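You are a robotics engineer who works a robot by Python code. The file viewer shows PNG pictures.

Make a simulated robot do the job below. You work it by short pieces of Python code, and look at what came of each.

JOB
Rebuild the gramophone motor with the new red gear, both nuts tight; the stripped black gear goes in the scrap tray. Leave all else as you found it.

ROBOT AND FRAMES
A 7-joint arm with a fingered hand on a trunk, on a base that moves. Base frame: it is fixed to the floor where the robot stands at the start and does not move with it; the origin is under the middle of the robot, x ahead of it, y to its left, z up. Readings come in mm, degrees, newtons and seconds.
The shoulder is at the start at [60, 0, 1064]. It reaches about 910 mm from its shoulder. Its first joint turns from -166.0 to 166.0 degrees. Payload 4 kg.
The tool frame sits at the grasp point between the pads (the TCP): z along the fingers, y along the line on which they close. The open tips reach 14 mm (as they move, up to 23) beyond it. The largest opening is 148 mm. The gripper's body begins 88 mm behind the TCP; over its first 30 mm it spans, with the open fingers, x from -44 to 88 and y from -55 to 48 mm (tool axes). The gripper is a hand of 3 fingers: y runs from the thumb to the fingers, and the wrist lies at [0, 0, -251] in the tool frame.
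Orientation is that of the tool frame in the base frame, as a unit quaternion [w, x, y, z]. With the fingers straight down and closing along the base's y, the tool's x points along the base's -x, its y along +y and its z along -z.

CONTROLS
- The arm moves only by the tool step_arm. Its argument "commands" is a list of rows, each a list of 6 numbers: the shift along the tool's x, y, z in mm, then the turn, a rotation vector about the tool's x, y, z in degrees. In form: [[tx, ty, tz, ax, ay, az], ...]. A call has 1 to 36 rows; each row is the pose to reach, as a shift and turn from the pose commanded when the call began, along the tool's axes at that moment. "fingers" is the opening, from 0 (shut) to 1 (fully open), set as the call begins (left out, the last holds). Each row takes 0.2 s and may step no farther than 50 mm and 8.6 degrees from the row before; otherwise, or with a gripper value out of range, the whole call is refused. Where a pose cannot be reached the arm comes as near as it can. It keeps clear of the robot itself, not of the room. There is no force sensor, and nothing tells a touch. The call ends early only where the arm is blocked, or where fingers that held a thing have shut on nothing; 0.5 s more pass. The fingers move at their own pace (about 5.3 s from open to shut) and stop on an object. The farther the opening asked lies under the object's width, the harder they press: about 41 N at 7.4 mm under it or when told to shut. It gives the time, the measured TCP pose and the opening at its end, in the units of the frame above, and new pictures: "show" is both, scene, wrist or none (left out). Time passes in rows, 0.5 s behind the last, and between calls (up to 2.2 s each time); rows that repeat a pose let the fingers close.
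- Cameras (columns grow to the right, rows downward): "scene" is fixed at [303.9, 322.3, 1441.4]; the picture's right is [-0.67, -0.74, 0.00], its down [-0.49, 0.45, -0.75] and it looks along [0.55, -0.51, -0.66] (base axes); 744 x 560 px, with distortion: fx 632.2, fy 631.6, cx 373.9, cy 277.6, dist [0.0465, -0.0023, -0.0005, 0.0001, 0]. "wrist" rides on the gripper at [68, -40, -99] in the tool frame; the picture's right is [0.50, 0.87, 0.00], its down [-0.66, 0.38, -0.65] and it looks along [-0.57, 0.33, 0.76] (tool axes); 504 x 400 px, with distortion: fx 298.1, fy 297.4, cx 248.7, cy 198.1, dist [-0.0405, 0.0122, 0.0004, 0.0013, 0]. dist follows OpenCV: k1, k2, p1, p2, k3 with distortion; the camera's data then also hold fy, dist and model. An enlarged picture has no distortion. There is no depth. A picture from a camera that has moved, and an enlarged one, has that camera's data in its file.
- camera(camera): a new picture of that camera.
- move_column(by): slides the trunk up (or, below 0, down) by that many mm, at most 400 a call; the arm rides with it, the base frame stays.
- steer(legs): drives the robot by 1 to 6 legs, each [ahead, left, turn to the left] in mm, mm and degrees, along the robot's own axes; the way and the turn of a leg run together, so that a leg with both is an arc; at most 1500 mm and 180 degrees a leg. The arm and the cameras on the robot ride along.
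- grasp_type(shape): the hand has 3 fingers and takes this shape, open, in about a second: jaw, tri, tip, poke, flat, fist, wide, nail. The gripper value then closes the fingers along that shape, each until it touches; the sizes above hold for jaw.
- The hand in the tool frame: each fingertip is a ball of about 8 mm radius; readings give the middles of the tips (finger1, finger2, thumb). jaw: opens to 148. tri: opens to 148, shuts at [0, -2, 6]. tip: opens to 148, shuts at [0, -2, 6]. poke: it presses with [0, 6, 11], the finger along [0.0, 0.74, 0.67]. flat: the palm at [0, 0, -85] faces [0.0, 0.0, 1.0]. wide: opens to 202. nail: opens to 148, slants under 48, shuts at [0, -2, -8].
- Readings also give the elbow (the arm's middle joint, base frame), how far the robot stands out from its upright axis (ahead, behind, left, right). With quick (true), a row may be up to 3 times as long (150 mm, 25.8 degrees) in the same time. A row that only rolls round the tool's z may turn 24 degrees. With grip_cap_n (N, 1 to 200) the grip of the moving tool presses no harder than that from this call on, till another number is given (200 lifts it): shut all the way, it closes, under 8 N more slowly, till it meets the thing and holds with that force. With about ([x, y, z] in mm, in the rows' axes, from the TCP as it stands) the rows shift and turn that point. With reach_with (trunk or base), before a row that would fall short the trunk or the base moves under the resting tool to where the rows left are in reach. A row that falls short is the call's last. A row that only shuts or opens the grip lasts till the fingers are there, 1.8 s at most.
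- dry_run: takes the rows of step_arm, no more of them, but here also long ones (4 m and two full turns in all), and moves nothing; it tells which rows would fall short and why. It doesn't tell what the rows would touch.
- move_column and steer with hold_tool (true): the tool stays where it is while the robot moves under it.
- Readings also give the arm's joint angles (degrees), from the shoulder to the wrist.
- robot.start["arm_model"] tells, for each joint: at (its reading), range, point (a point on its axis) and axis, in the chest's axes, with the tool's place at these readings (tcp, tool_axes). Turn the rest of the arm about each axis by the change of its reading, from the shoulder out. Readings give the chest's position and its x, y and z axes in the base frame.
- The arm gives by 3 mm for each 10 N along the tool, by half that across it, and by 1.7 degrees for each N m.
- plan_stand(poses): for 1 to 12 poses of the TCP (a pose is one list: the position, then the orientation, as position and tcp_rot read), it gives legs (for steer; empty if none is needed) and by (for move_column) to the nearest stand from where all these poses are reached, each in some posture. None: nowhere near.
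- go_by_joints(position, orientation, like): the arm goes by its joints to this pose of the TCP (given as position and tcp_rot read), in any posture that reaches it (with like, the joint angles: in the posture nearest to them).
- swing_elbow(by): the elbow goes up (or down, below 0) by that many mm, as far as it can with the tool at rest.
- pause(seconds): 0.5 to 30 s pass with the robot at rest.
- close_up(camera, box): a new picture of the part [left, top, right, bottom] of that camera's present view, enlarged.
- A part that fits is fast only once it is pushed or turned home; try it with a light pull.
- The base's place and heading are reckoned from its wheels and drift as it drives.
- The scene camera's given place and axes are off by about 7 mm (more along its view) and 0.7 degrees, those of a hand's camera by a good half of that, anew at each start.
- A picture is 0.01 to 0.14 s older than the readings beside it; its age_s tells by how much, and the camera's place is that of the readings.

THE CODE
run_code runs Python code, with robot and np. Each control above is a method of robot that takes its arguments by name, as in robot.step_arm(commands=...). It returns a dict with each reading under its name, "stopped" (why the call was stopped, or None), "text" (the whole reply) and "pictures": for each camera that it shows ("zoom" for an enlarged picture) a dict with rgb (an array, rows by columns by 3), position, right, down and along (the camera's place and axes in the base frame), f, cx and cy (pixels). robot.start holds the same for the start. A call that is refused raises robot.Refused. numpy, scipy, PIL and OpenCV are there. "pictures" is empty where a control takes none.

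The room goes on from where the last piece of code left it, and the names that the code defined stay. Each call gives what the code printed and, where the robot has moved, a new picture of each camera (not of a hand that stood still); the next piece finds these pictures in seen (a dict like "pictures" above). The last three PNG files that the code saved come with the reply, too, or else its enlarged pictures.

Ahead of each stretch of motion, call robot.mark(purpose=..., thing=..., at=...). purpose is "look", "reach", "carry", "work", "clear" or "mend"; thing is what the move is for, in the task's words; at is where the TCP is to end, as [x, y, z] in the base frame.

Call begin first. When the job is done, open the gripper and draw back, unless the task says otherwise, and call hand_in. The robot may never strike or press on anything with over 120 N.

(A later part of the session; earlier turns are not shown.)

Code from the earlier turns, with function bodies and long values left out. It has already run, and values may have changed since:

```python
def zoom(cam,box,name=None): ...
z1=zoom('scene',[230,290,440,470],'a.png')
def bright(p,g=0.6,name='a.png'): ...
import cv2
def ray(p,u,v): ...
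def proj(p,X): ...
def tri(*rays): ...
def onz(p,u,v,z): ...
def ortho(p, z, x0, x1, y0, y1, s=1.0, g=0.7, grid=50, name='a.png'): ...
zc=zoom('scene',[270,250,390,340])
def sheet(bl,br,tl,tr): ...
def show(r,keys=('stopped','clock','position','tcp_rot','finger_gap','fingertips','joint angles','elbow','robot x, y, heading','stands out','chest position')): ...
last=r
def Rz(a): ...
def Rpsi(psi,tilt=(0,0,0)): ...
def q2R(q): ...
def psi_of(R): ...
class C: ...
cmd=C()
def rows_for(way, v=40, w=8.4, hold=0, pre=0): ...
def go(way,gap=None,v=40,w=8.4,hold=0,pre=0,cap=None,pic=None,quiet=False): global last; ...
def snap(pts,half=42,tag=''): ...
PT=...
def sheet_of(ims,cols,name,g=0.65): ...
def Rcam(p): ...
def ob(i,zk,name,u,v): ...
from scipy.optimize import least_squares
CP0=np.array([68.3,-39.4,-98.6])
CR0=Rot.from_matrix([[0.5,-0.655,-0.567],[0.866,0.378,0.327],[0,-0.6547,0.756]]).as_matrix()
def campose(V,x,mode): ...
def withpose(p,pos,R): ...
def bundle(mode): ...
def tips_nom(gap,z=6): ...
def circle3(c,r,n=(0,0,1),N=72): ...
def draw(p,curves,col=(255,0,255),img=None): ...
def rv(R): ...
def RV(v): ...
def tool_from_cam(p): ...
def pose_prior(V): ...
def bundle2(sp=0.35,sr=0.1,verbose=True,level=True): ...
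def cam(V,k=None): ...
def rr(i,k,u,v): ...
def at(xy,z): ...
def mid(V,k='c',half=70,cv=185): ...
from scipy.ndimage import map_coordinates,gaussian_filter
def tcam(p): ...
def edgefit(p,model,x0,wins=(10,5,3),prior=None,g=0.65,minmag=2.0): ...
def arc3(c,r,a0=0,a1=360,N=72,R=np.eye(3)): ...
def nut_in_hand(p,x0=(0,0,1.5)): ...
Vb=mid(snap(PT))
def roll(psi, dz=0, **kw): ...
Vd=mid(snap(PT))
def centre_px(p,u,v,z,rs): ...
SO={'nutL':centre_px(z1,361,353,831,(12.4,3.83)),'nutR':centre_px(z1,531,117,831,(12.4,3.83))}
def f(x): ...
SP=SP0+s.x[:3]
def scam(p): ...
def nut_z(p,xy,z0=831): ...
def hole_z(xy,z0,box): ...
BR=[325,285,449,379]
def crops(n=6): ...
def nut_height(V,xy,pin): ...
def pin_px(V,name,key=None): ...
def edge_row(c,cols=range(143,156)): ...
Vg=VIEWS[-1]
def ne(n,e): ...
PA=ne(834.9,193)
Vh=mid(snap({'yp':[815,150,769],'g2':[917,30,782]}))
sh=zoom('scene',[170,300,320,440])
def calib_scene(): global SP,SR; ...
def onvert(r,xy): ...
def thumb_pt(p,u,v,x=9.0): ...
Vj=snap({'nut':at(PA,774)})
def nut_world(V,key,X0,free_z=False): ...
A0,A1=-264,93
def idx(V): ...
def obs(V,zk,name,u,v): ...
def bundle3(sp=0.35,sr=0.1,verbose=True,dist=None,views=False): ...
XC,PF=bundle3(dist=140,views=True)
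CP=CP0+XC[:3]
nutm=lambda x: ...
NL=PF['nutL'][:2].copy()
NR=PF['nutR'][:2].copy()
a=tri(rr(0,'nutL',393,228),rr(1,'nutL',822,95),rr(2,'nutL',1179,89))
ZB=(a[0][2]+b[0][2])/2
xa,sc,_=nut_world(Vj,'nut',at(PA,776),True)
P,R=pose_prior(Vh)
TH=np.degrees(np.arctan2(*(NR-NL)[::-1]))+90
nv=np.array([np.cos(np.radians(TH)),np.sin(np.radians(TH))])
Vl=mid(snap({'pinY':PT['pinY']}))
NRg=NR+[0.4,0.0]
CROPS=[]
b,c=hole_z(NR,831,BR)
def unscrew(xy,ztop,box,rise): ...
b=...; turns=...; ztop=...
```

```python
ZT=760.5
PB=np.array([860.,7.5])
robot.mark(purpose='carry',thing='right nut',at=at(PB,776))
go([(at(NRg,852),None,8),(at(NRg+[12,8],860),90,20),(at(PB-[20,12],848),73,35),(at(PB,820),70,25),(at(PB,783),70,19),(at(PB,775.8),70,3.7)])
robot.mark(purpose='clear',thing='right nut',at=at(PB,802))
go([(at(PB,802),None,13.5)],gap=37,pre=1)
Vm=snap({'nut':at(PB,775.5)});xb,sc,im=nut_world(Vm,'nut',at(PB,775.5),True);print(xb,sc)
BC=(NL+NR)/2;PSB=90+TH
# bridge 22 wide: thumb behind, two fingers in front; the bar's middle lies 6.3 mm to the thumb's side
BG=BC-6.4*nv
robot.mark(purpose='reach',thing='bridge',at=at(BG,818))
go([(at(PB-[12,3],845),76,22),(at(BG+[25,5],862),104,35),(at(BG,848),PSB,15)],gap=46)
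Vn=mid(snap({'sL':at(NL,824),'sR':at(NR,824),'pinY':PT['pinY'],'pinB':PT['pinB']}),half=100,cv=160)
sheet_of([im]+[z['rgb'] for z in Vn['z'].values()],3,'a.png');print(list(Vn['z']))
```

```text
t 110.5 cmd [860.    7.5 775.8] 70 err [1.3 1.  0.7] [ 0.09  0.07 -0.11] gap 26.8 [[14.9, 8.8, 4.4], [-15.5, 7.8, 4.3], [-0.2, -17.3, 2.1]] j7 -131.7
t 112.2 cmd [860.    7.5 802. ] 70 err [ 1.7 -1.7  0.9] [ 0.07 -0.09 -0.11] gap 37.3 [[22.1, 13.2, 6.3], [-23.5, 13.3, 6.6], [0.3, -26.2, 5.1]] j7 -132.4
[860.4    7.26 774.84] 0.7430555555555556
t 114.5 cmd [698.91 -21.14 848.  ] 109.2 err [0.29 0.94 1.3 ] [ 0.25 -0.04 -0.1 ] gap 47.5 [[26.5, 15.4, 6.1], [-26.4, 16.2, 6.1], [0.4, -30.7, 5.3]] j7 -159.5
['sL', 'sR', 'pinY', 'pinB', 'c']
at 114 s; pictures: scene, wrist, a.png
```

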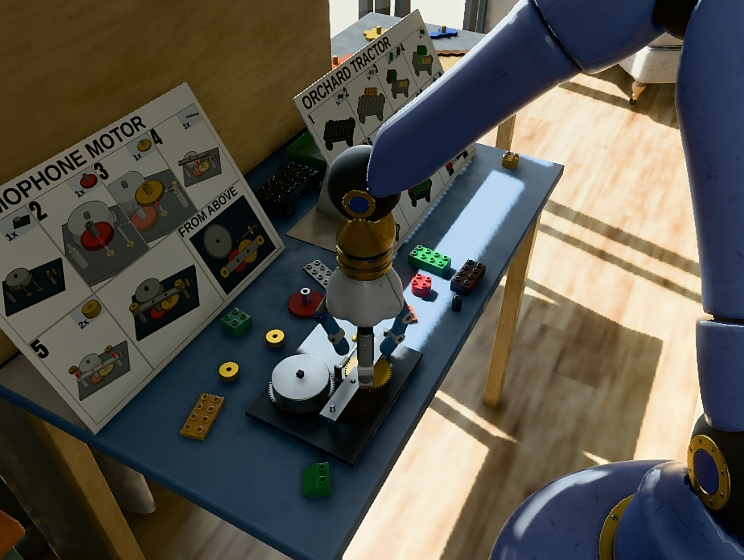

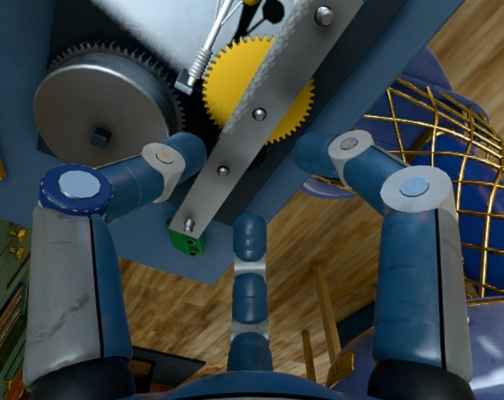

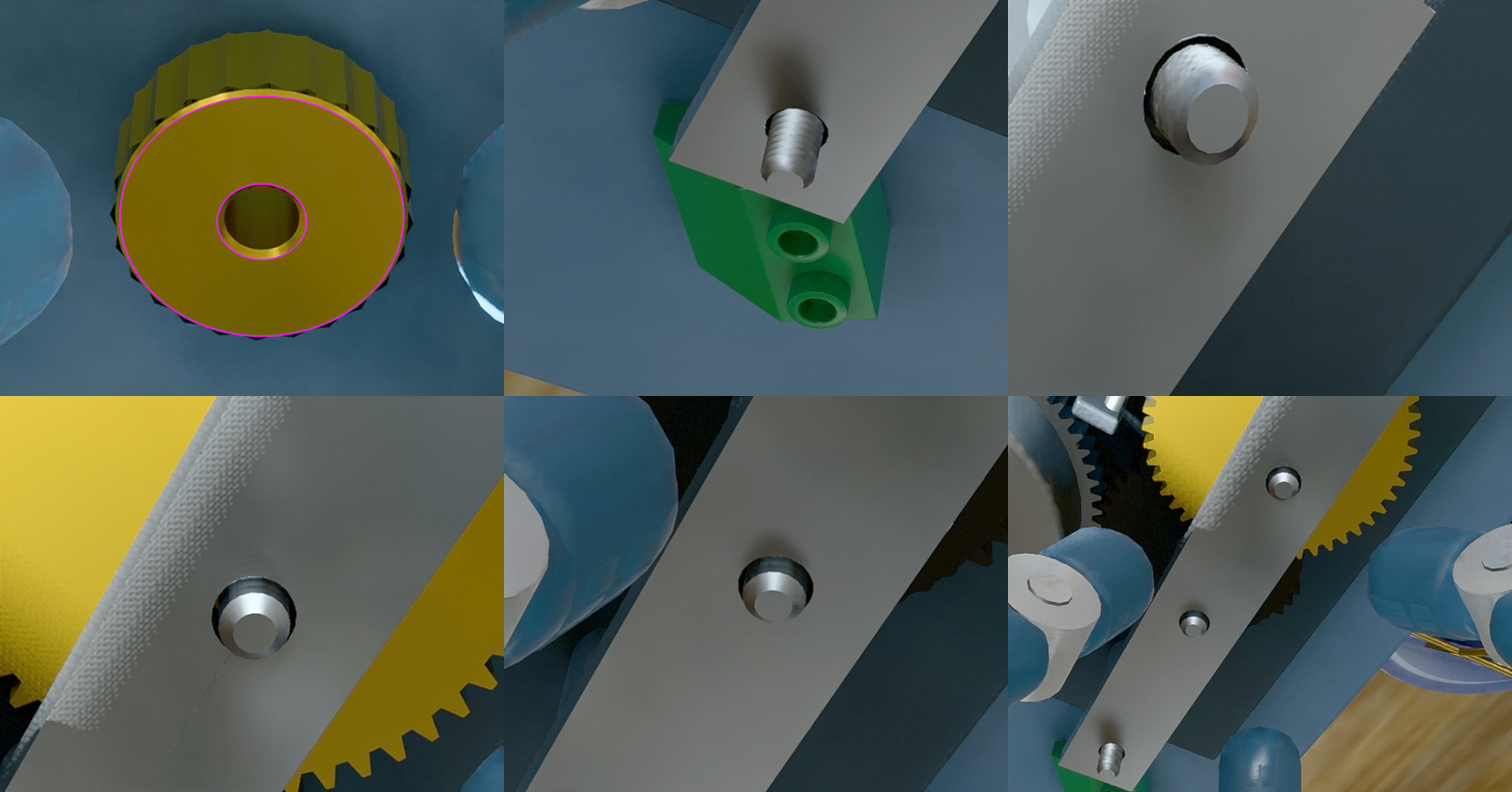

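```python
NB=xb[:2].copy();NA=xa[:2].copy()
obs(Vn,'pinY','pinY',254,634-396);obs(Vn,'pinB','pinB',772.5-504,605-396)
PT['sR']=at(NR,824);PT['sL']=at(NL,824)
print(onvert(ray(cam(Vn,'sR'),1218-1008,119),NR),onvert(ray(cam(Vn,'sL'),786-504,184),NL),NR,NL)
go([(at(BG,828),None,20),(at(BG,817.2),None,6)])
go([(None,None)],gap=29.5)
def snap_t(ptsT,ptsW={},half=42):
    R=Rpsi(cmd.psi,cmd.tilt);d={k:cmd.p+R@np.array(v,float) for k,v in ptsT.items()};d.update(ptsW);return snap(d,half)
HOL={'h0':(-70,-6.4,2),'h1':(-20,-6.4,2),'h2':(20,-6.4,2),'h3':(70,-6.4,2)}
Vo=mid(snap_t(HOL),half=100,cv=160);print(list(Vo['z']))
sheet_of([z['rgb'] for z in Vo['z'].values()],3,'a.png');bright(zoom('scene',[290,310,430,430]),0.6,'b.png')
```

```text
[728.07 -85.45 821.58] [681.9   47.06 822.47] [728.   -85.13] [681.91  47.06]
t 115.4 cmd [698.91 -21.14 817.2 ] 109.2 err [0.99 0.44 0.9 ] [ 0.16  0.03 -0.26] gap 47.5 [[26.5, 15.4, 6.1], [-26.4, 16.2, 6.1], [0.4, -30.7, 5.3]] j7 -156.5
t 116.7 cmd [698.91 -21.14 817.2 ] 109.2 err [0.49 0.24 0.7 ] [ 0.16  0.03 -0.26] gap 29.3 [[5.3, 9.5, 0.3], [-5.7, 9.3, -0.2], [0.2, -23.3, 5.7]] j7 -156.5
['h0', 'h1', 'h2', 'h3', 'c']
at 117 s; pictures: scene, wrist, a.png, b.png
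```

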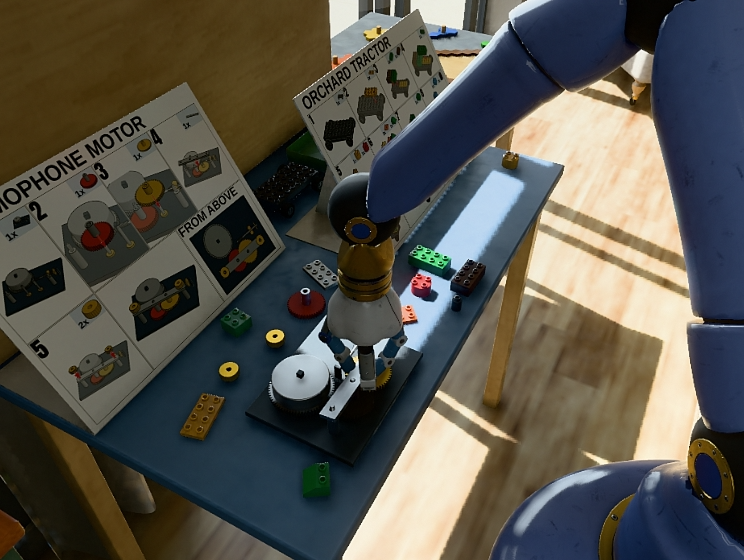

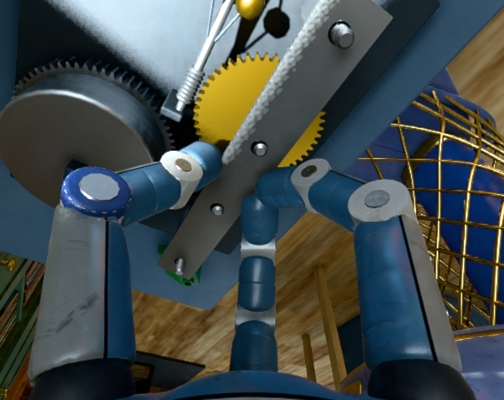

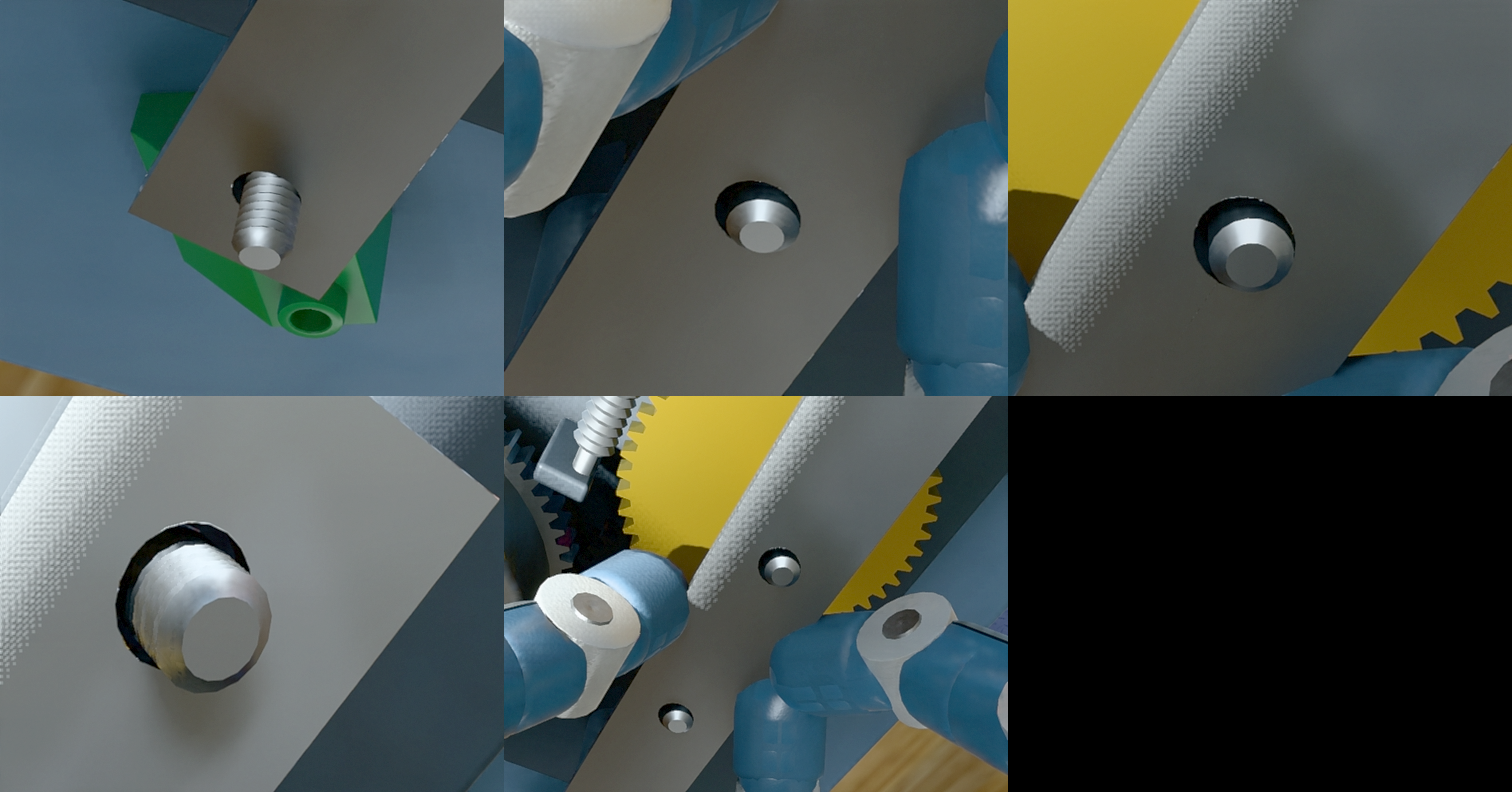

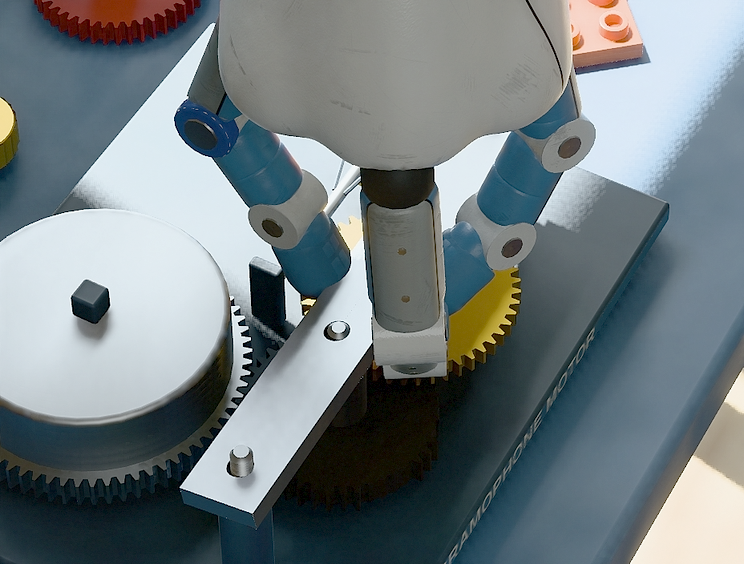

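```python
p=zoom('wrist',[185,130,305,226]);T=np.array(last['fingertips'])
im=draw(tcam(p),[circle3(t,8.5,t-CP) for t in T]+[t for t in T])
bar=lambda c,L=82,w=11:[np.array([[c[0]-L,c[1]-w,z],[c[0]+L,c[1]-w,z],[c[0]+L,c[1]+w,z],[c[0]-L,c[1]+w,z],[c[0]-L,c[1]-w,z]]) for z in(c[2],c[2]+6)]
im=draw(tcam(p),bar([0,-6.6,2.4]),(0,255,0),im)
sheet_of([cv2.resize(x,None,fx=1.5,fy=1.5,interpolation=cv2.INTER_CUBIC) for x in(p['rgb'],im)],2,'a.png')
print(last['text'])
```

```text
clock: 116.7
position: [699.4, -20.9, 817.9]
tcp_rot: [-0.001, 0.814, -0.581, -0.001]
finger_gap: 29.3
shape: jaw
fingertips: [[5.3, 9.5, 0.3], [-5.7, 9.3, -0.2], [0.2, -23.3, 5.7]]
joint angles: [68.8, 42.3, 46.9, 118.1, -48.1, 41.0, -156.5]
elbow: [512.6, -158.2, 1295.5]
joints allow a turn about the tool's z of: [360.0, -30.0]
trunk travel left (down, up): [-499.0, 91.0]
robot x, y, heading: [247.8, -68.9, 33.1]
stands out: [472.0, 329.0, 338.0, 316.0]
chest position: [247.2, -70.0, 1064.2]
chest axes: [[0.8394, 0.5434, 0.0], [-0.5434, 0.8394, 0.0], [0.0, 0.0, 1.0]]
at 117 s; pictures: a.png
```

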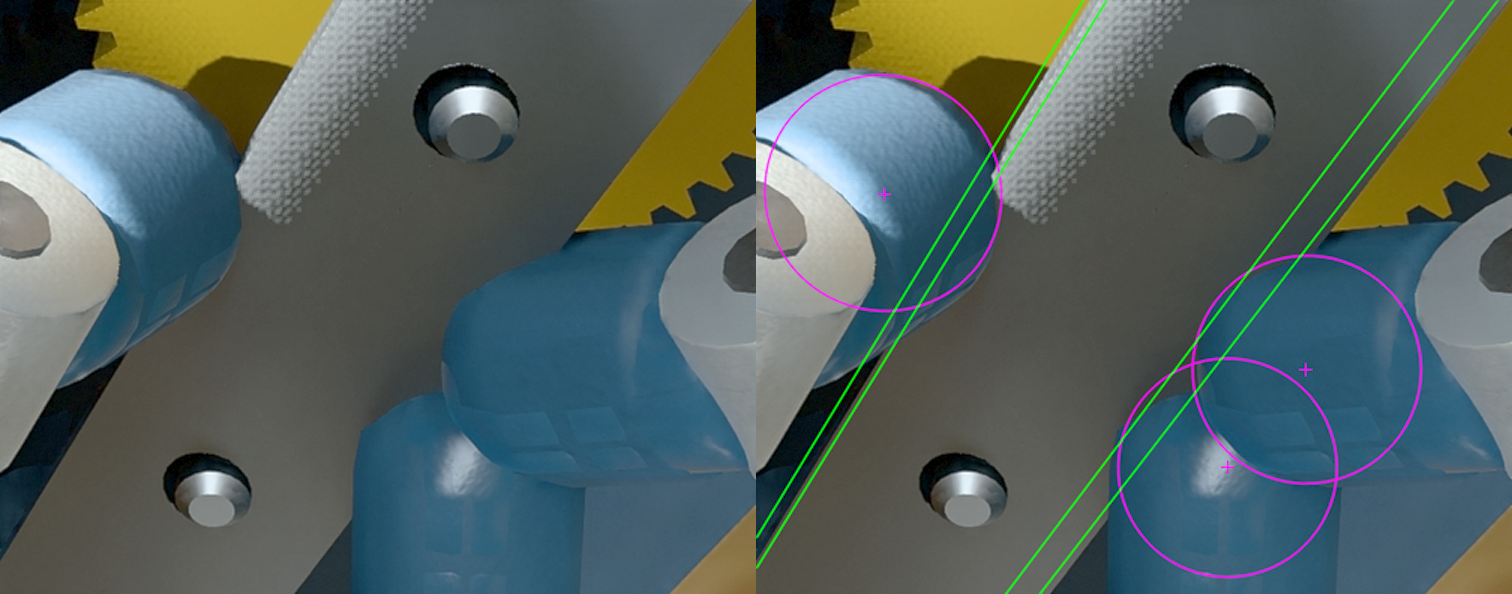

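```python
robot.mark(purpose='mend',thing='bridge',at=at(BG,816))
go([(at(BG,815.8),None)],gap=43,pre=1)
go([(None,None)],gap=0,cap=8)
Vo=mid(snap_t(HOL),half=100,cv=160)
p=zoom('wrist',[185,130,305,226]);T=np.array(last['fingertips'])
im=draw(tcam(p),[circle3(t,8.5,t-CP) for t in T]+[t for t in T])
im=draw(tcam(p),bar([0,-6.2,1.0]),(0,255,0),im)
sheet_of([cv2.resize(x,None,fx=1.5,fy=1.5,interpolation=cv2.INTER_CUBIC) for x in(p['rgb'],im)],2,'a.png');bright(zoom('scene',[290,310,430,430]),0.6,'b.png')
```

```text
t 118.0 cmd [698.91 -21.14 815.8 ] 109.2 err [0.49 0.14 1.  ] [ 0.16  0.03 -0.26] gap 42.8 [[26.3, 14.9, 5.9], [-25.0, 15.6, 5.8], [-0.1, -30.1, 6.3]] j7 -156.4
t 119.9 cmd [698.91 -21.14 815.8 ] 109.2 err [0.29 0.24 0.4 ] [ 0.16  0.03 -0.26] gap 25.2 [[13.2, 9.8, 4.1], [-9.4, 10.1, 4.8], [-0.2, -23.9, 6.4]] j7 -156.4
at 120 s; pictures: scene, wrist, a.png, b.png
```

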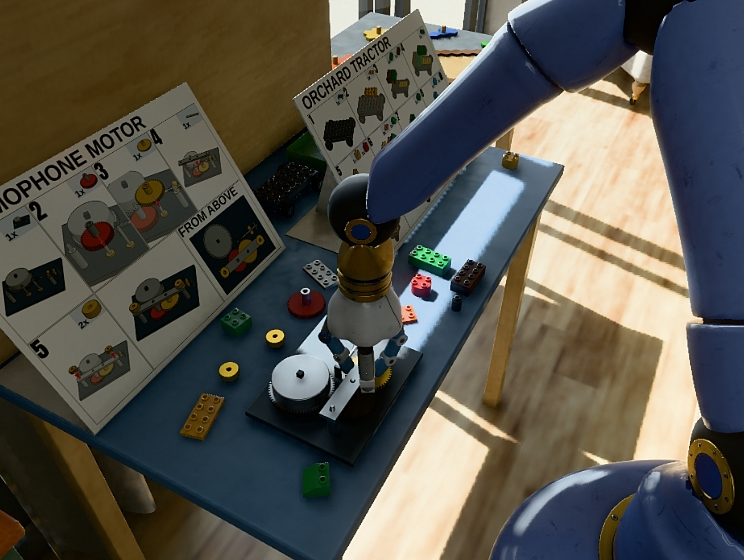

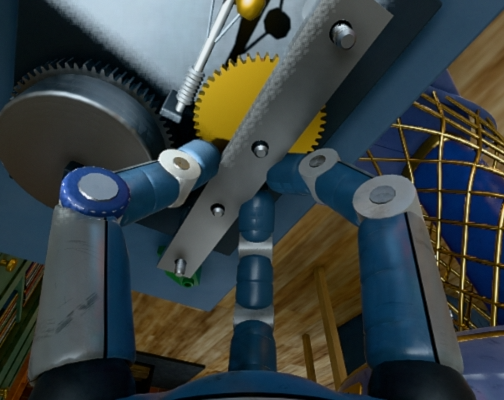

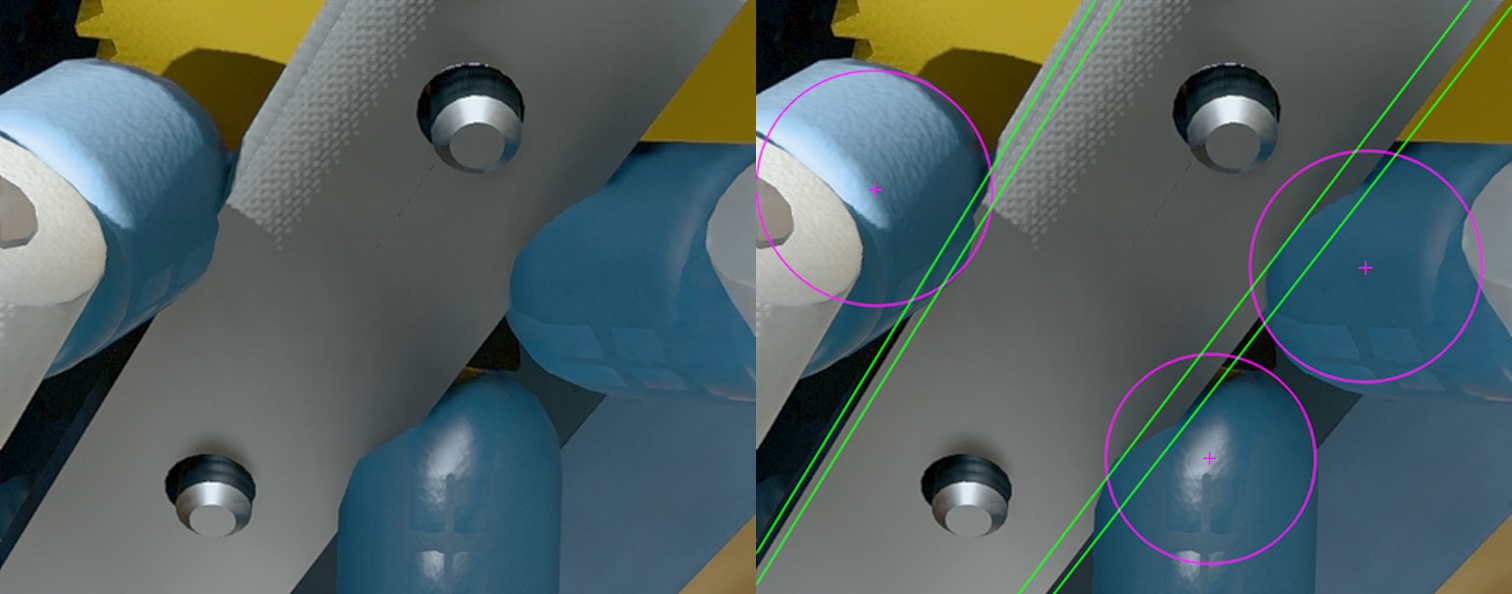

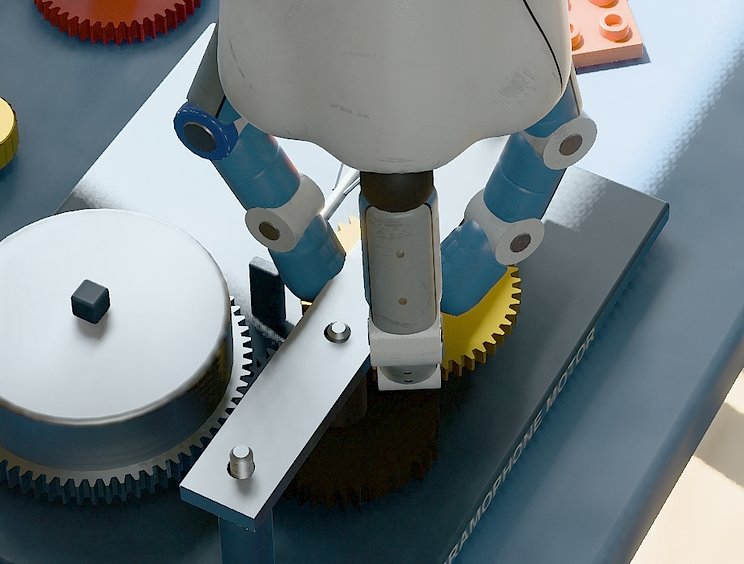

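```python
robot.mark(purpose='carry',thing='bridge',at=at((NA+NB)/2,782))
go([(at(BG,828),None,2.5),(at(BG,840),None,6)])
HOL={'h0':(-70,-6.4,1),'h1':(-20,-6.4,1),'h2':(20,-6.4,1),'h3':(70,-6.4,1)}
Vp=mid(snap_t(HOL),half=100,cv=160)
sheet_of([z['rgb'] for z in Vp['z'].values()],3,'a.png');bright(zoom('scene',[290,310,430,430]),0.6,'b.png')
```

```text
t 122.4 cmd [698.91 -21.14 840.  ] 109.2 err [-0.31  0.84  0.7 ] [ 0.16  0.03 -0.26] gap 26.5 [[13.6, 8.3, 3.9], [-9.5, 8.0, 4.5], [0.2, -25.1, 6.3]] j7 -158.9
at 122 s; pictures: scene, wrist, a.png, b.png
```

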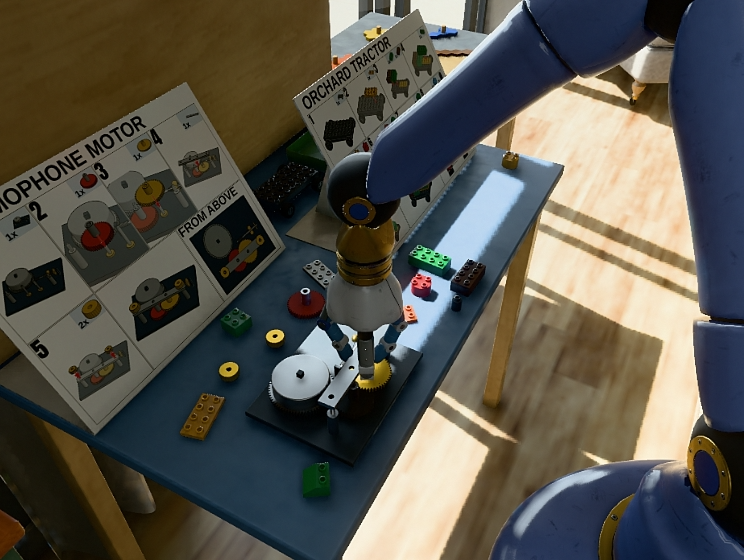

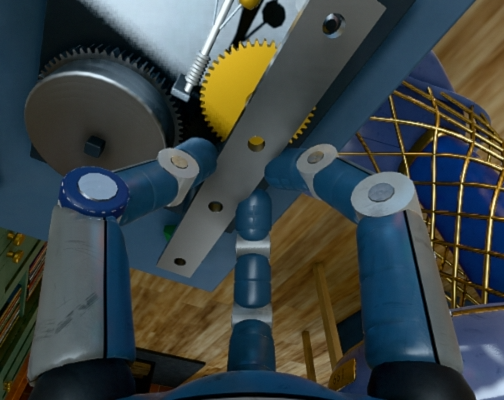

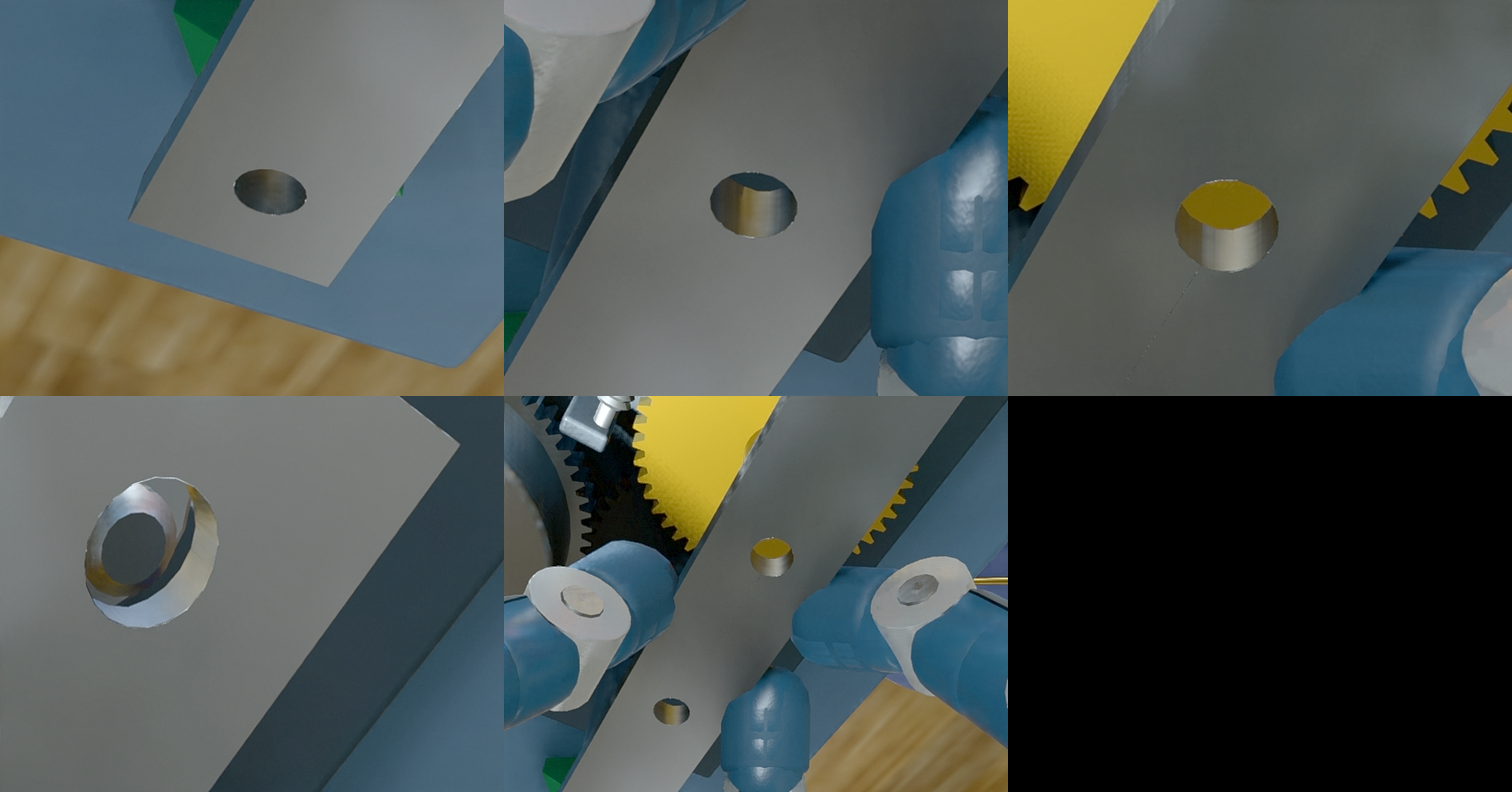

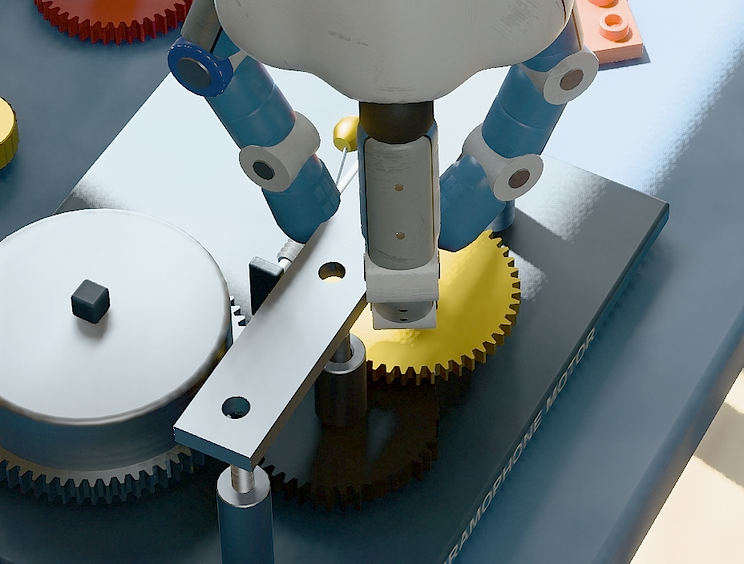

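```python
def circ_px(q,u,v,r,z,Rn=np.eye(3),wins=(10,5,3)):
    # centre pixel of a level circle near (u,v); q has its pose, z is the plane's height in that frame
    X=onz(q,u,v,z);m=lambda x:[arc3([x[0],x[1],z],x[2],R=Rn)]
    x,sc=edgefit(q,m,[X[0],X[1],r],wins);return proj(q,[x[0],x[1],z])[0],x[2],sc
def medgefit(ps,model,x0,wins=(6,3,2),prior=None,g=0.65,minmag=1.5):
    ims=[gaussian_filter((p['rgb']/255.)**g*255,(0.8,0.8,0)) for p in ps];x=np.array(x0,float)
    for win in wins:
        D=[]
        for p,im in zip(ps,ims):
            H,W=im.shape[:2];T=[];N=[];M=[]
            for c in model(x):
                uv=proj(p,c);t=np.gradient(uv,axis=0);n=np.stack([t[:,1],-t[:,0]],1);n/=np.linalg.norm(n,axis=1)[:,None]
                s=np.arange(-win,win+.01,0.25);S=uv[:,None]+s[None,:,None]*n[:,None]
                pr=np.stack([map_coordinates(im[...,k],[S[...,1],S[...,0]],order=1,mode='nearest') for k in range(3)],-1)
                gm=gaussian_filter(np.linalg.norm(np.gradient(pr,axis=1),axis=2)*4,(0,1.5));j=gm.argmax(1)
                ok=(gm.max(1)>minmag)&(j>0)&(j<len(s)-1)&(uv[:,0]>3)&(uv[:,0]<W-3)&(uv[:,1]>3)&(uv[:,1]<H-3)
                T.append(uv+s[j][:,None]*n);N.append(n);M.append(ok)
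            D.append((p,np.concatenate(T),np.concatenate(N),np.concatenate(M)))
        def f(y):
            X=np.concatenate(model(y));r=np.concatenate([(((proj(p,X)-T)*N).sum(1))[M] for p,T,N,M in D])
            return r if prior is None else np.concatenate([r,(y-np.array(x0))/np.array(prior)])
        s_=least_squares(f,x,loss='cauchy',f_scale=max(0.6,win/6));x=s_.x
    return x,int((np.abs(s_.fun)<1).sum()),len(s_.fun)
def seg(a,b,n=60): return np.linspace(np.array(a,float),np.array(b,float),n)
BRM=[arc3([d,0,0],3.58,N=60) for d in(-70,-20,20,70)]+[seg([-82,11,0],[82,11,0],160),seg([-82,-11,0],[82,-11,0],160),seg([-82,-11,0],[-82,11,0],30),seg([82,-11,0],[82,11,0],30)]
def brm(x): R=RV(x[3:6]);return [c@R.T+x[:3] for c in BRM]
def bridge_fit(V,clicks,frame=tcam):
    ks=list(clicks);ds={'h0':-70,'h1':-20,'h2':20,'h3':70}
    def f(x):
        R=RV(x[3:6]);return np.concatenate([proj(frame(V['z'][k]),x[:3]+R@[ds[k],0,0])[0]-[clicks[k][0]%504,clicks[k][1]%396] for k in ks]+[[x[3]/1.0]])
    s=least_squares(f,[0,-6,1,0,0,0]);best=None
    for r0 in(0,-3,3,-6,6):
        x0=s.x.copy();x0[3]=r0
        o=medgefit([frame(V['z'][k]) for k in ks],brm,x0,(8,4,2))
        if best is None or o[1]>best[1]: best=o
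    x=best[0];print('click fit',s.x,'res',np.abs(s.fun).max(),'edge fit',best)
    return x,[draw(frame(V['z'][k]),brm(x)) for k in ks]
x0_,_=bridge_fit(Vo,{'h0':(266,195),'h1':(758,215),'h2':(1245,243),'h3':(190,600)})
xh,ims=bridge_fit(Vp,{'h0':(270,192),'h1':(754,204),'h2':(1227,225),'h3':(151,552)})
sheet_of(ims,2,'a.png')
```

```text
click fit [-0.99 -8.89  1.89 -0.   -0.   -0.08] res 0.32078512512777024 edge fit (array([-1.25, -8.4 ,  2.59,  9.05, -0.9 ,  0.08]), 113, 149)
click fit [ 1.22 -8.48  1.96  0.   -0.4  -1.02] res 0.41455932911230775 edge fit (array([ 1.16, -8.51,  1.86, -2.03, -0.26, -1.02]), 452, 474)
at 122 s; pictures: a.png
```

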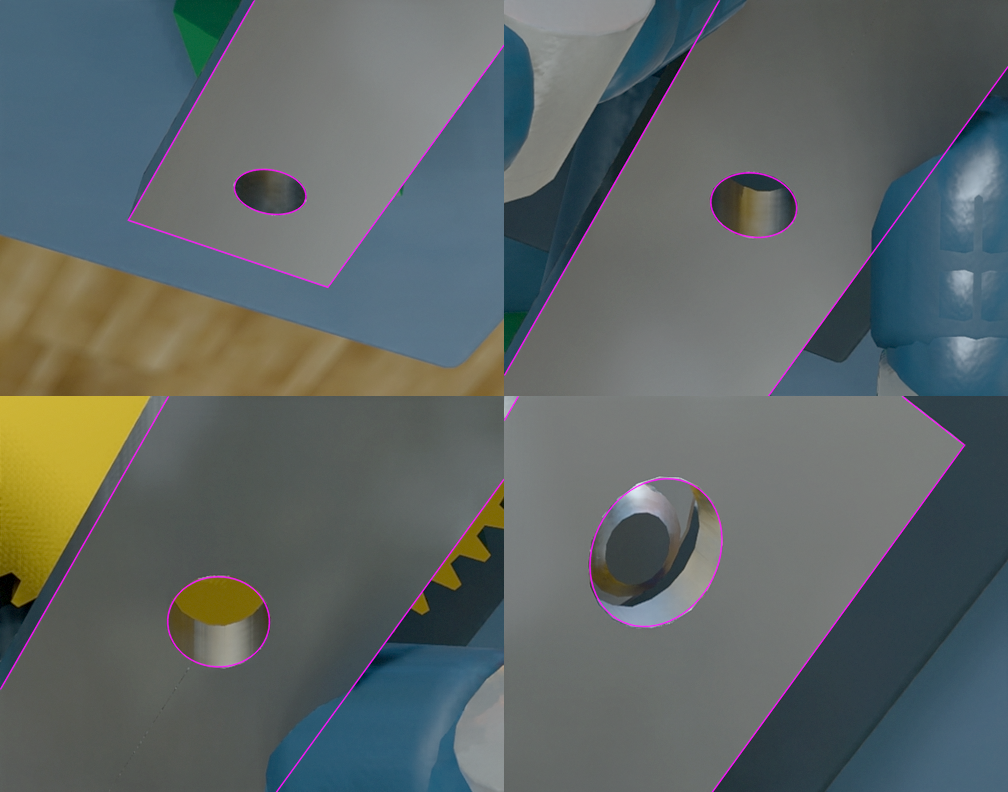

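```python
PC=(NA+NB)/2;psP=np.degrees(np.arctan2(*(NB-NA)[::-1]))+180+xh[5]
Tp=np.array(at(PC,781.2))-Rpsi(psP)@xh[:3];print(Tp,psP)
robot.mark(purpose='carry',thing='bridge',at=[float(v) for v in Tp])
go([(at(BG+[12,5],846),108,14),(at(Tp[:2]-[22,10],846),psP+1,22),(at(Tp,825),psP,16),(at(Tp,792),psP,17),(at(Tp,Tp[2]-0.3),psP,3)])
Vq=mid(snap_t(HOL),half=100,cv=160)
bright(zoom('scene',[190,290,330,410]),0.6,'b.png')
print(medgefit([tcam(Vq['z'][k]) for k in HOL],brm,xh,(12,8,4,2)))
```

```text
[847.9   49.39 783.06] 94.35863959508379
t 126.2 cmd [847.9   49.39 782.76] 94.4 err [ 0.8  -1.39 -0.46] [-0.07 -0.25 -0.22] gap 26.5 [[13.6, 8.3, 3.9], [-9.5, 8.0, 4.5], [0.2, -25.1, 6.3]] j7 -148.7
(array([ 1.21, -8.54,  1.78, -2.03, -0.14, -1.16]), 459, 485)
at 126 s; pictures: scene, wrist, b.png
```

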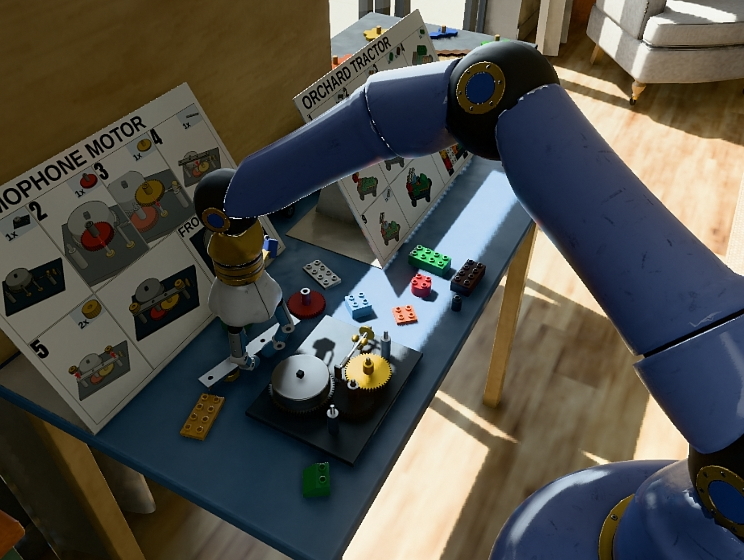

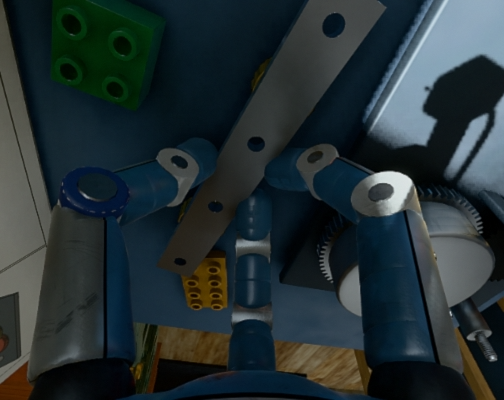

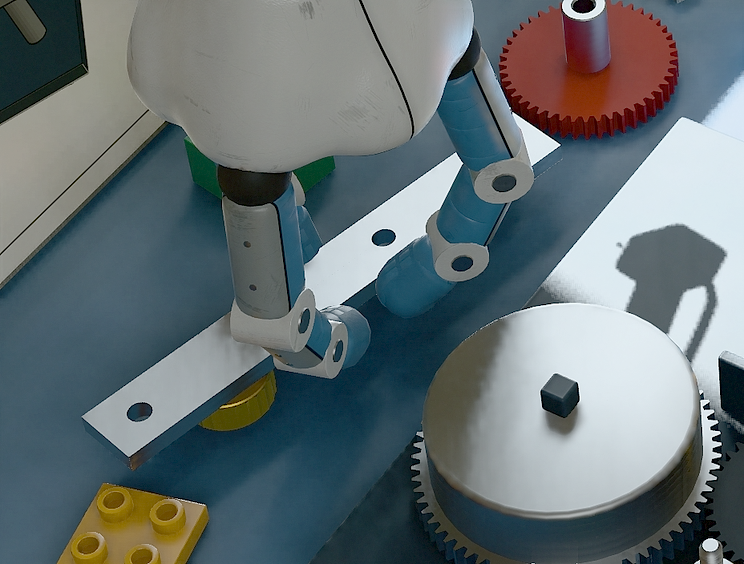

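```python
SG=zoom('scene',[305,325,415,425]);bright(SG,0.5,'b.png')
PY=PT['pinY'][:2].copy();PBk=PT['pinB'][:2].copy()
robot.mark(purpose='clear',thing='bridge',at=at(Tp,815))
go([(at(Tp,815),None,16)],gap=40,pre=1)
Vr=snap({k:Vq['p']+Vq['R']@(np.array(v)+[1,-2,1]) for k,v in HOL.items()})
robot.mark(purpose='reach',thing='yellow gear',at=at(PY,806))
go([(at(Tp[:2]-[12,6],848),86,22),(at(PY+[25,12],858),48,35),(at(PY,846),40,15)],gap=28)
Vs=mid(snap({'pinY':PT['pinY'],'pinB':PT['pinB'],'sL':at(NL,822),'sR':at(NR,822)}),half=110,cv=135)
sheet_of([z['rgb'] for z in Vs['z'].values()]+[Vr['full']['rgb']],3,'a.png',0.55);print(list(Vs['z']))
```

```text
t 128.2 cmd [847.9   49.39 815.  ] 94.4 err [-1.   -0.99  1.8 ] [-0.07 -0.41 -0.22] gap 40.7 [[24.4, 12.4, 4.8], [-24.1, 14.1, 6.1], [-0.1, -27.9, 5.8]] j7 -149.6
t 130.7 cmd [711.55 -37.85 846.  ] 40 err [ 0.15  0.85 -0.1 ] [ 0.    0.   -0.12] gap 28.9 [[18.7, 11.2, 5.7], [-19.4, 11.2, 5.9], [0.0, -21.5, 6.2]] j7 -104.8
['pinY', 'pinB', 'sL', 'sR', 'c']
at 131 s; pictures: scene, wrist, b.png, a.png
```

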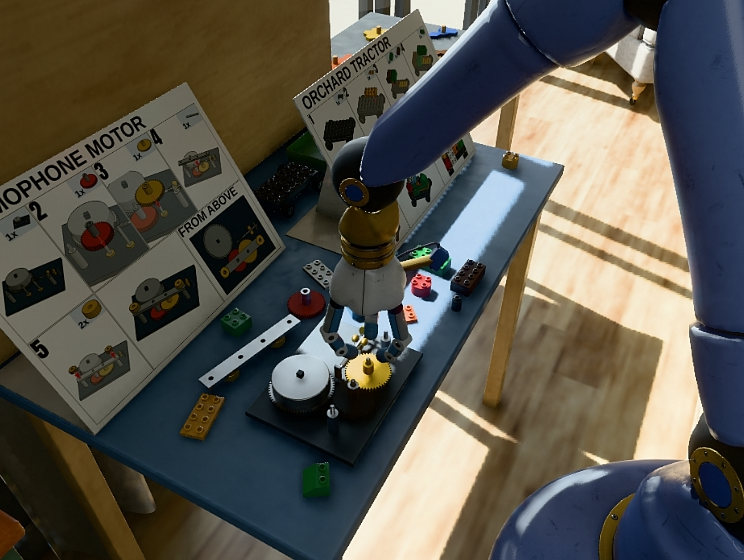

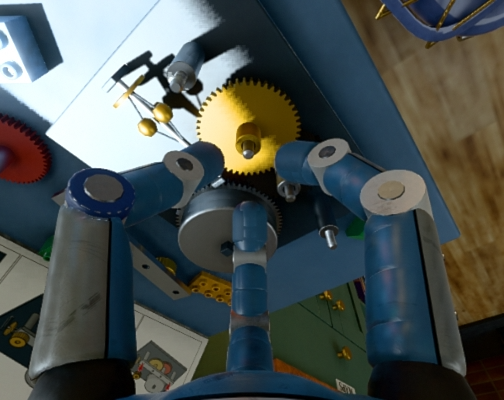

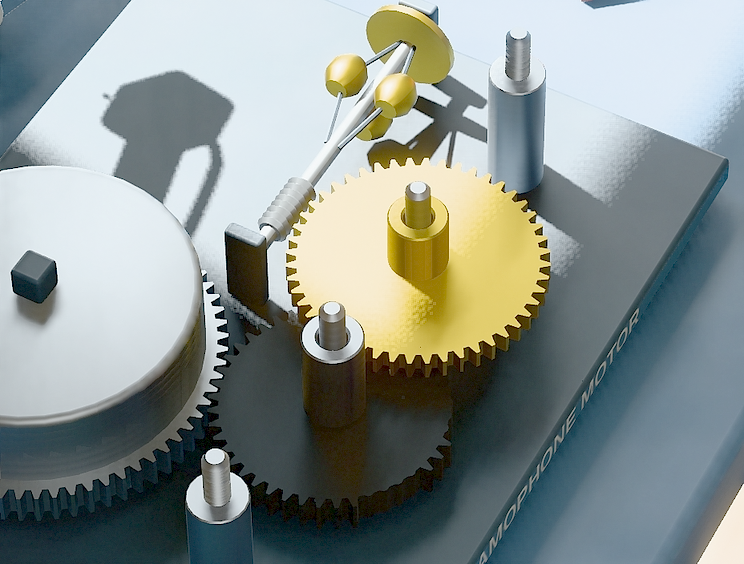

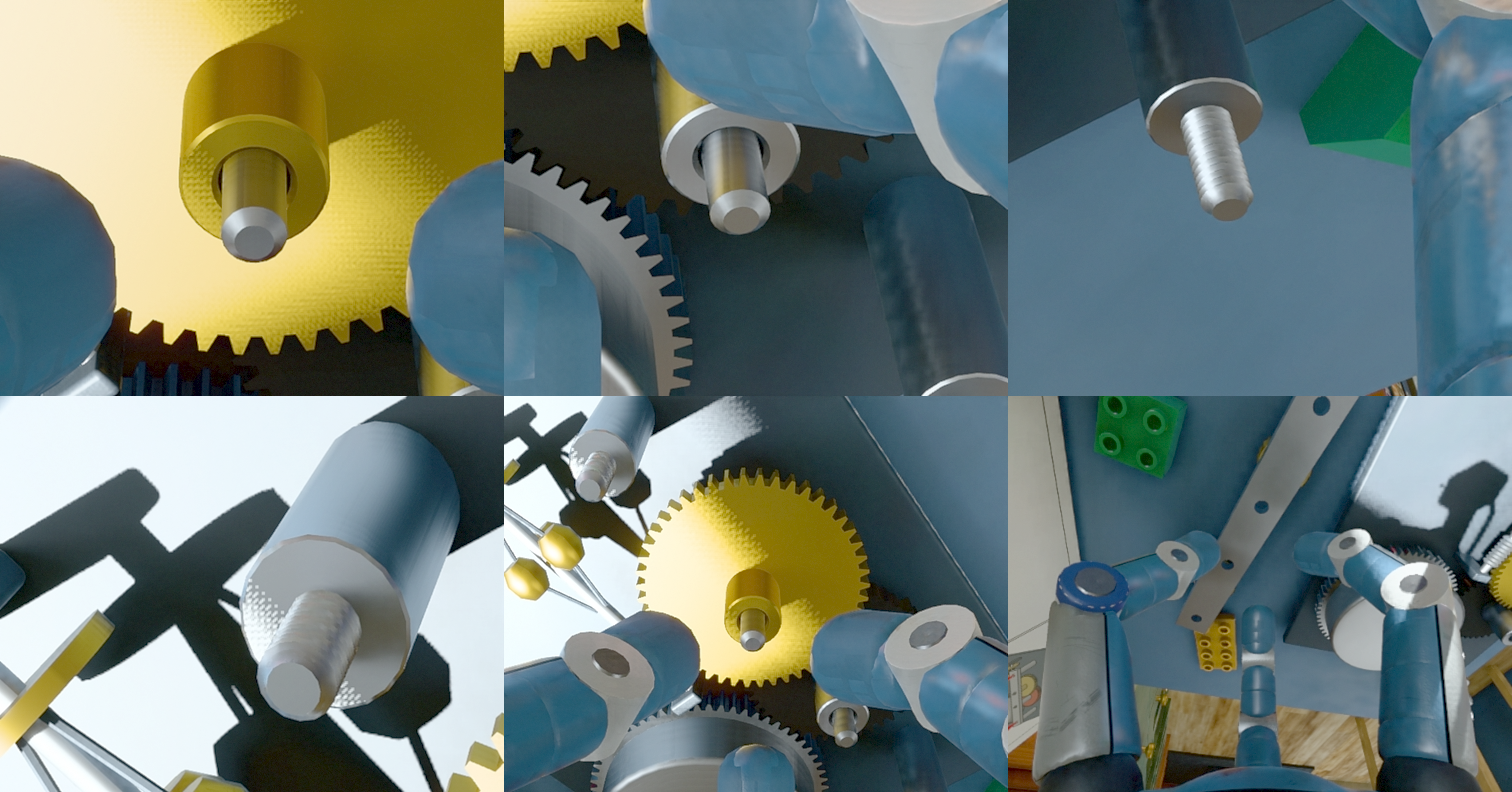

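```python
obs(Vs,'pinY','pinY',254.5,242);obs(Vs,'pinB','pinB',741.5-504,220)
PT['sL']=at(NL,822);PT['sR']=at(NR,822)
obs(Vs,'sL','sL',1229.5-1008,209.5);obs(Vs,'sR','sR',294,689-396);obs(Vn,'sR','sR',1218-1008,119);obs(Vn,'sL','sL',786-504,184)
XC,PF=bundle3(dist=140);CP=CP0+XC[:3];CR=CR0@RV(XC[3:6]);PT.update(PF)
PY=PT['pinY'][:2].copy();PBk=PT['pinB'][:2].copy()
print(Vs['fit'][0]-Vs['p'],rv(Vs['fit'][1]@Vs['R'].T),Vn['fit'][0]-Vn['p'],rv(Vn['fit'][1]@Vn['R'].T))
q=cam(Vs,'pinY');print('Y hub top',onvert(ray(q,254.5,181),PY))
m=lambda x:[arc3(at(PY,x[0]),x[1]),arc3(at(PY,x[0]),x[2])]
x,sc=edgefit(q,m,[808,6.5,4]);print(x,sc);im1=draw(q,m(x))
m=lambda x:[arc3(at(PY,x[0]),7.0,200,300)]
x,sc=edgefit(q,m,[794],(20,8,3));print('Y disc top',x,sc);im1=draw(q,m(x),img=im1);ZYD=x[0]
q=cam(Vs,'pinB');m=lambda x:[arc3(at(PBk,x[0]),x[1]),arc3(at(PBk,x[0]),x[2])]
x,sc=edgefit(q,m,[808,6.5,4]);print('B hub top',x,sc);im2=draw(q,m(x))
q=scam(SG);d=(SP[:2]-PBk)/np.linalg.norm(SP[:2]-PBk)
print('B disc top',onvert(ray(q,335,429),PBk+7*d),'Y disc',onvert(ray(q,418,280),PY+7*d),'plate',onvert(ray(q,516,192),NR+7*d))
print('sq',tri(rr(0,'sq',284,240),rr(1,'sq',771,206),ray(scam(z1),261,258)))
print('red hub top',onvert(ray(scam(zc),219,257),PT['red']));d2=(SP[:2]-PT['red'][:2]);d2/=np.linalg.norm(d2)
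print('red disc top',onvert(ray(scam(zc),228,347),PT['red'][:2]+7*d2))
sheet_of([im1,im2],2,'a.png')
ortho(scam(SG),785,660,750,-80,50,8,g=0.45,grid=10,name='b.png');ortho(scam(zc),768.5,850,930,-112,-32,10,g=0.5,grid=10,name='c.png');
```

```text
rms px 0.35416738650391716 cost 41.481954948707006 cam [ 6.49 -3.87 -6.95 -0.02 -0.06 -0.16  0.5   1.2 ] [0.27 0.3  0.61 0.09 0.09 0.1  0.27 0.34]
   nutL [682.02  47.06 830.15] [0.16 0.14 0.61]
   nutR [728.29 -85.08 830.14] [0.24 0.17 0.62]
   pinB [698.55  -0.15 818.22] [0.15 0.14 0.62]
   pinY [711.76 -37.8  818.27] [0.18 0.16 0.62]
   red [890.49 -71.25 792.43] [0.76 0.9  1.2 ]
   sL [682.11  46.47 823.53] [0.23 0.42 0.73]
   sR [728.27 -84.85 823.29] [0.26 0.2  0.67]
140.00635993143428 39.90007008810157
[-0.21  0.28  0.51] [ 0.03  0.04 -0.06] [-0.15  0.88  0.45] [ 0.13 -0.02 -0.04]
Y hub top [711.78 -37.81 807.7 ]
[807.86   7.22   3.84] 0.5277777777777778
Y disc top [793.19] 0.7777777777777778
B hub top [807.76   7.28   3.74] 0.3888888888888889
B disc top [692.98   4.11 783.75] Y disc [706.42 -33.28 793.73] plate [722.86 -80.41 774.13]
sq (array([756.43,  39.42, 812.77]), [0.52, 0.44, 0.25])
red hub top [890.15 -71.74 792.27]
red disc top [884.23 -68.   768.55]
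at 131 s; pictures: a.png, b.png, c.png
```

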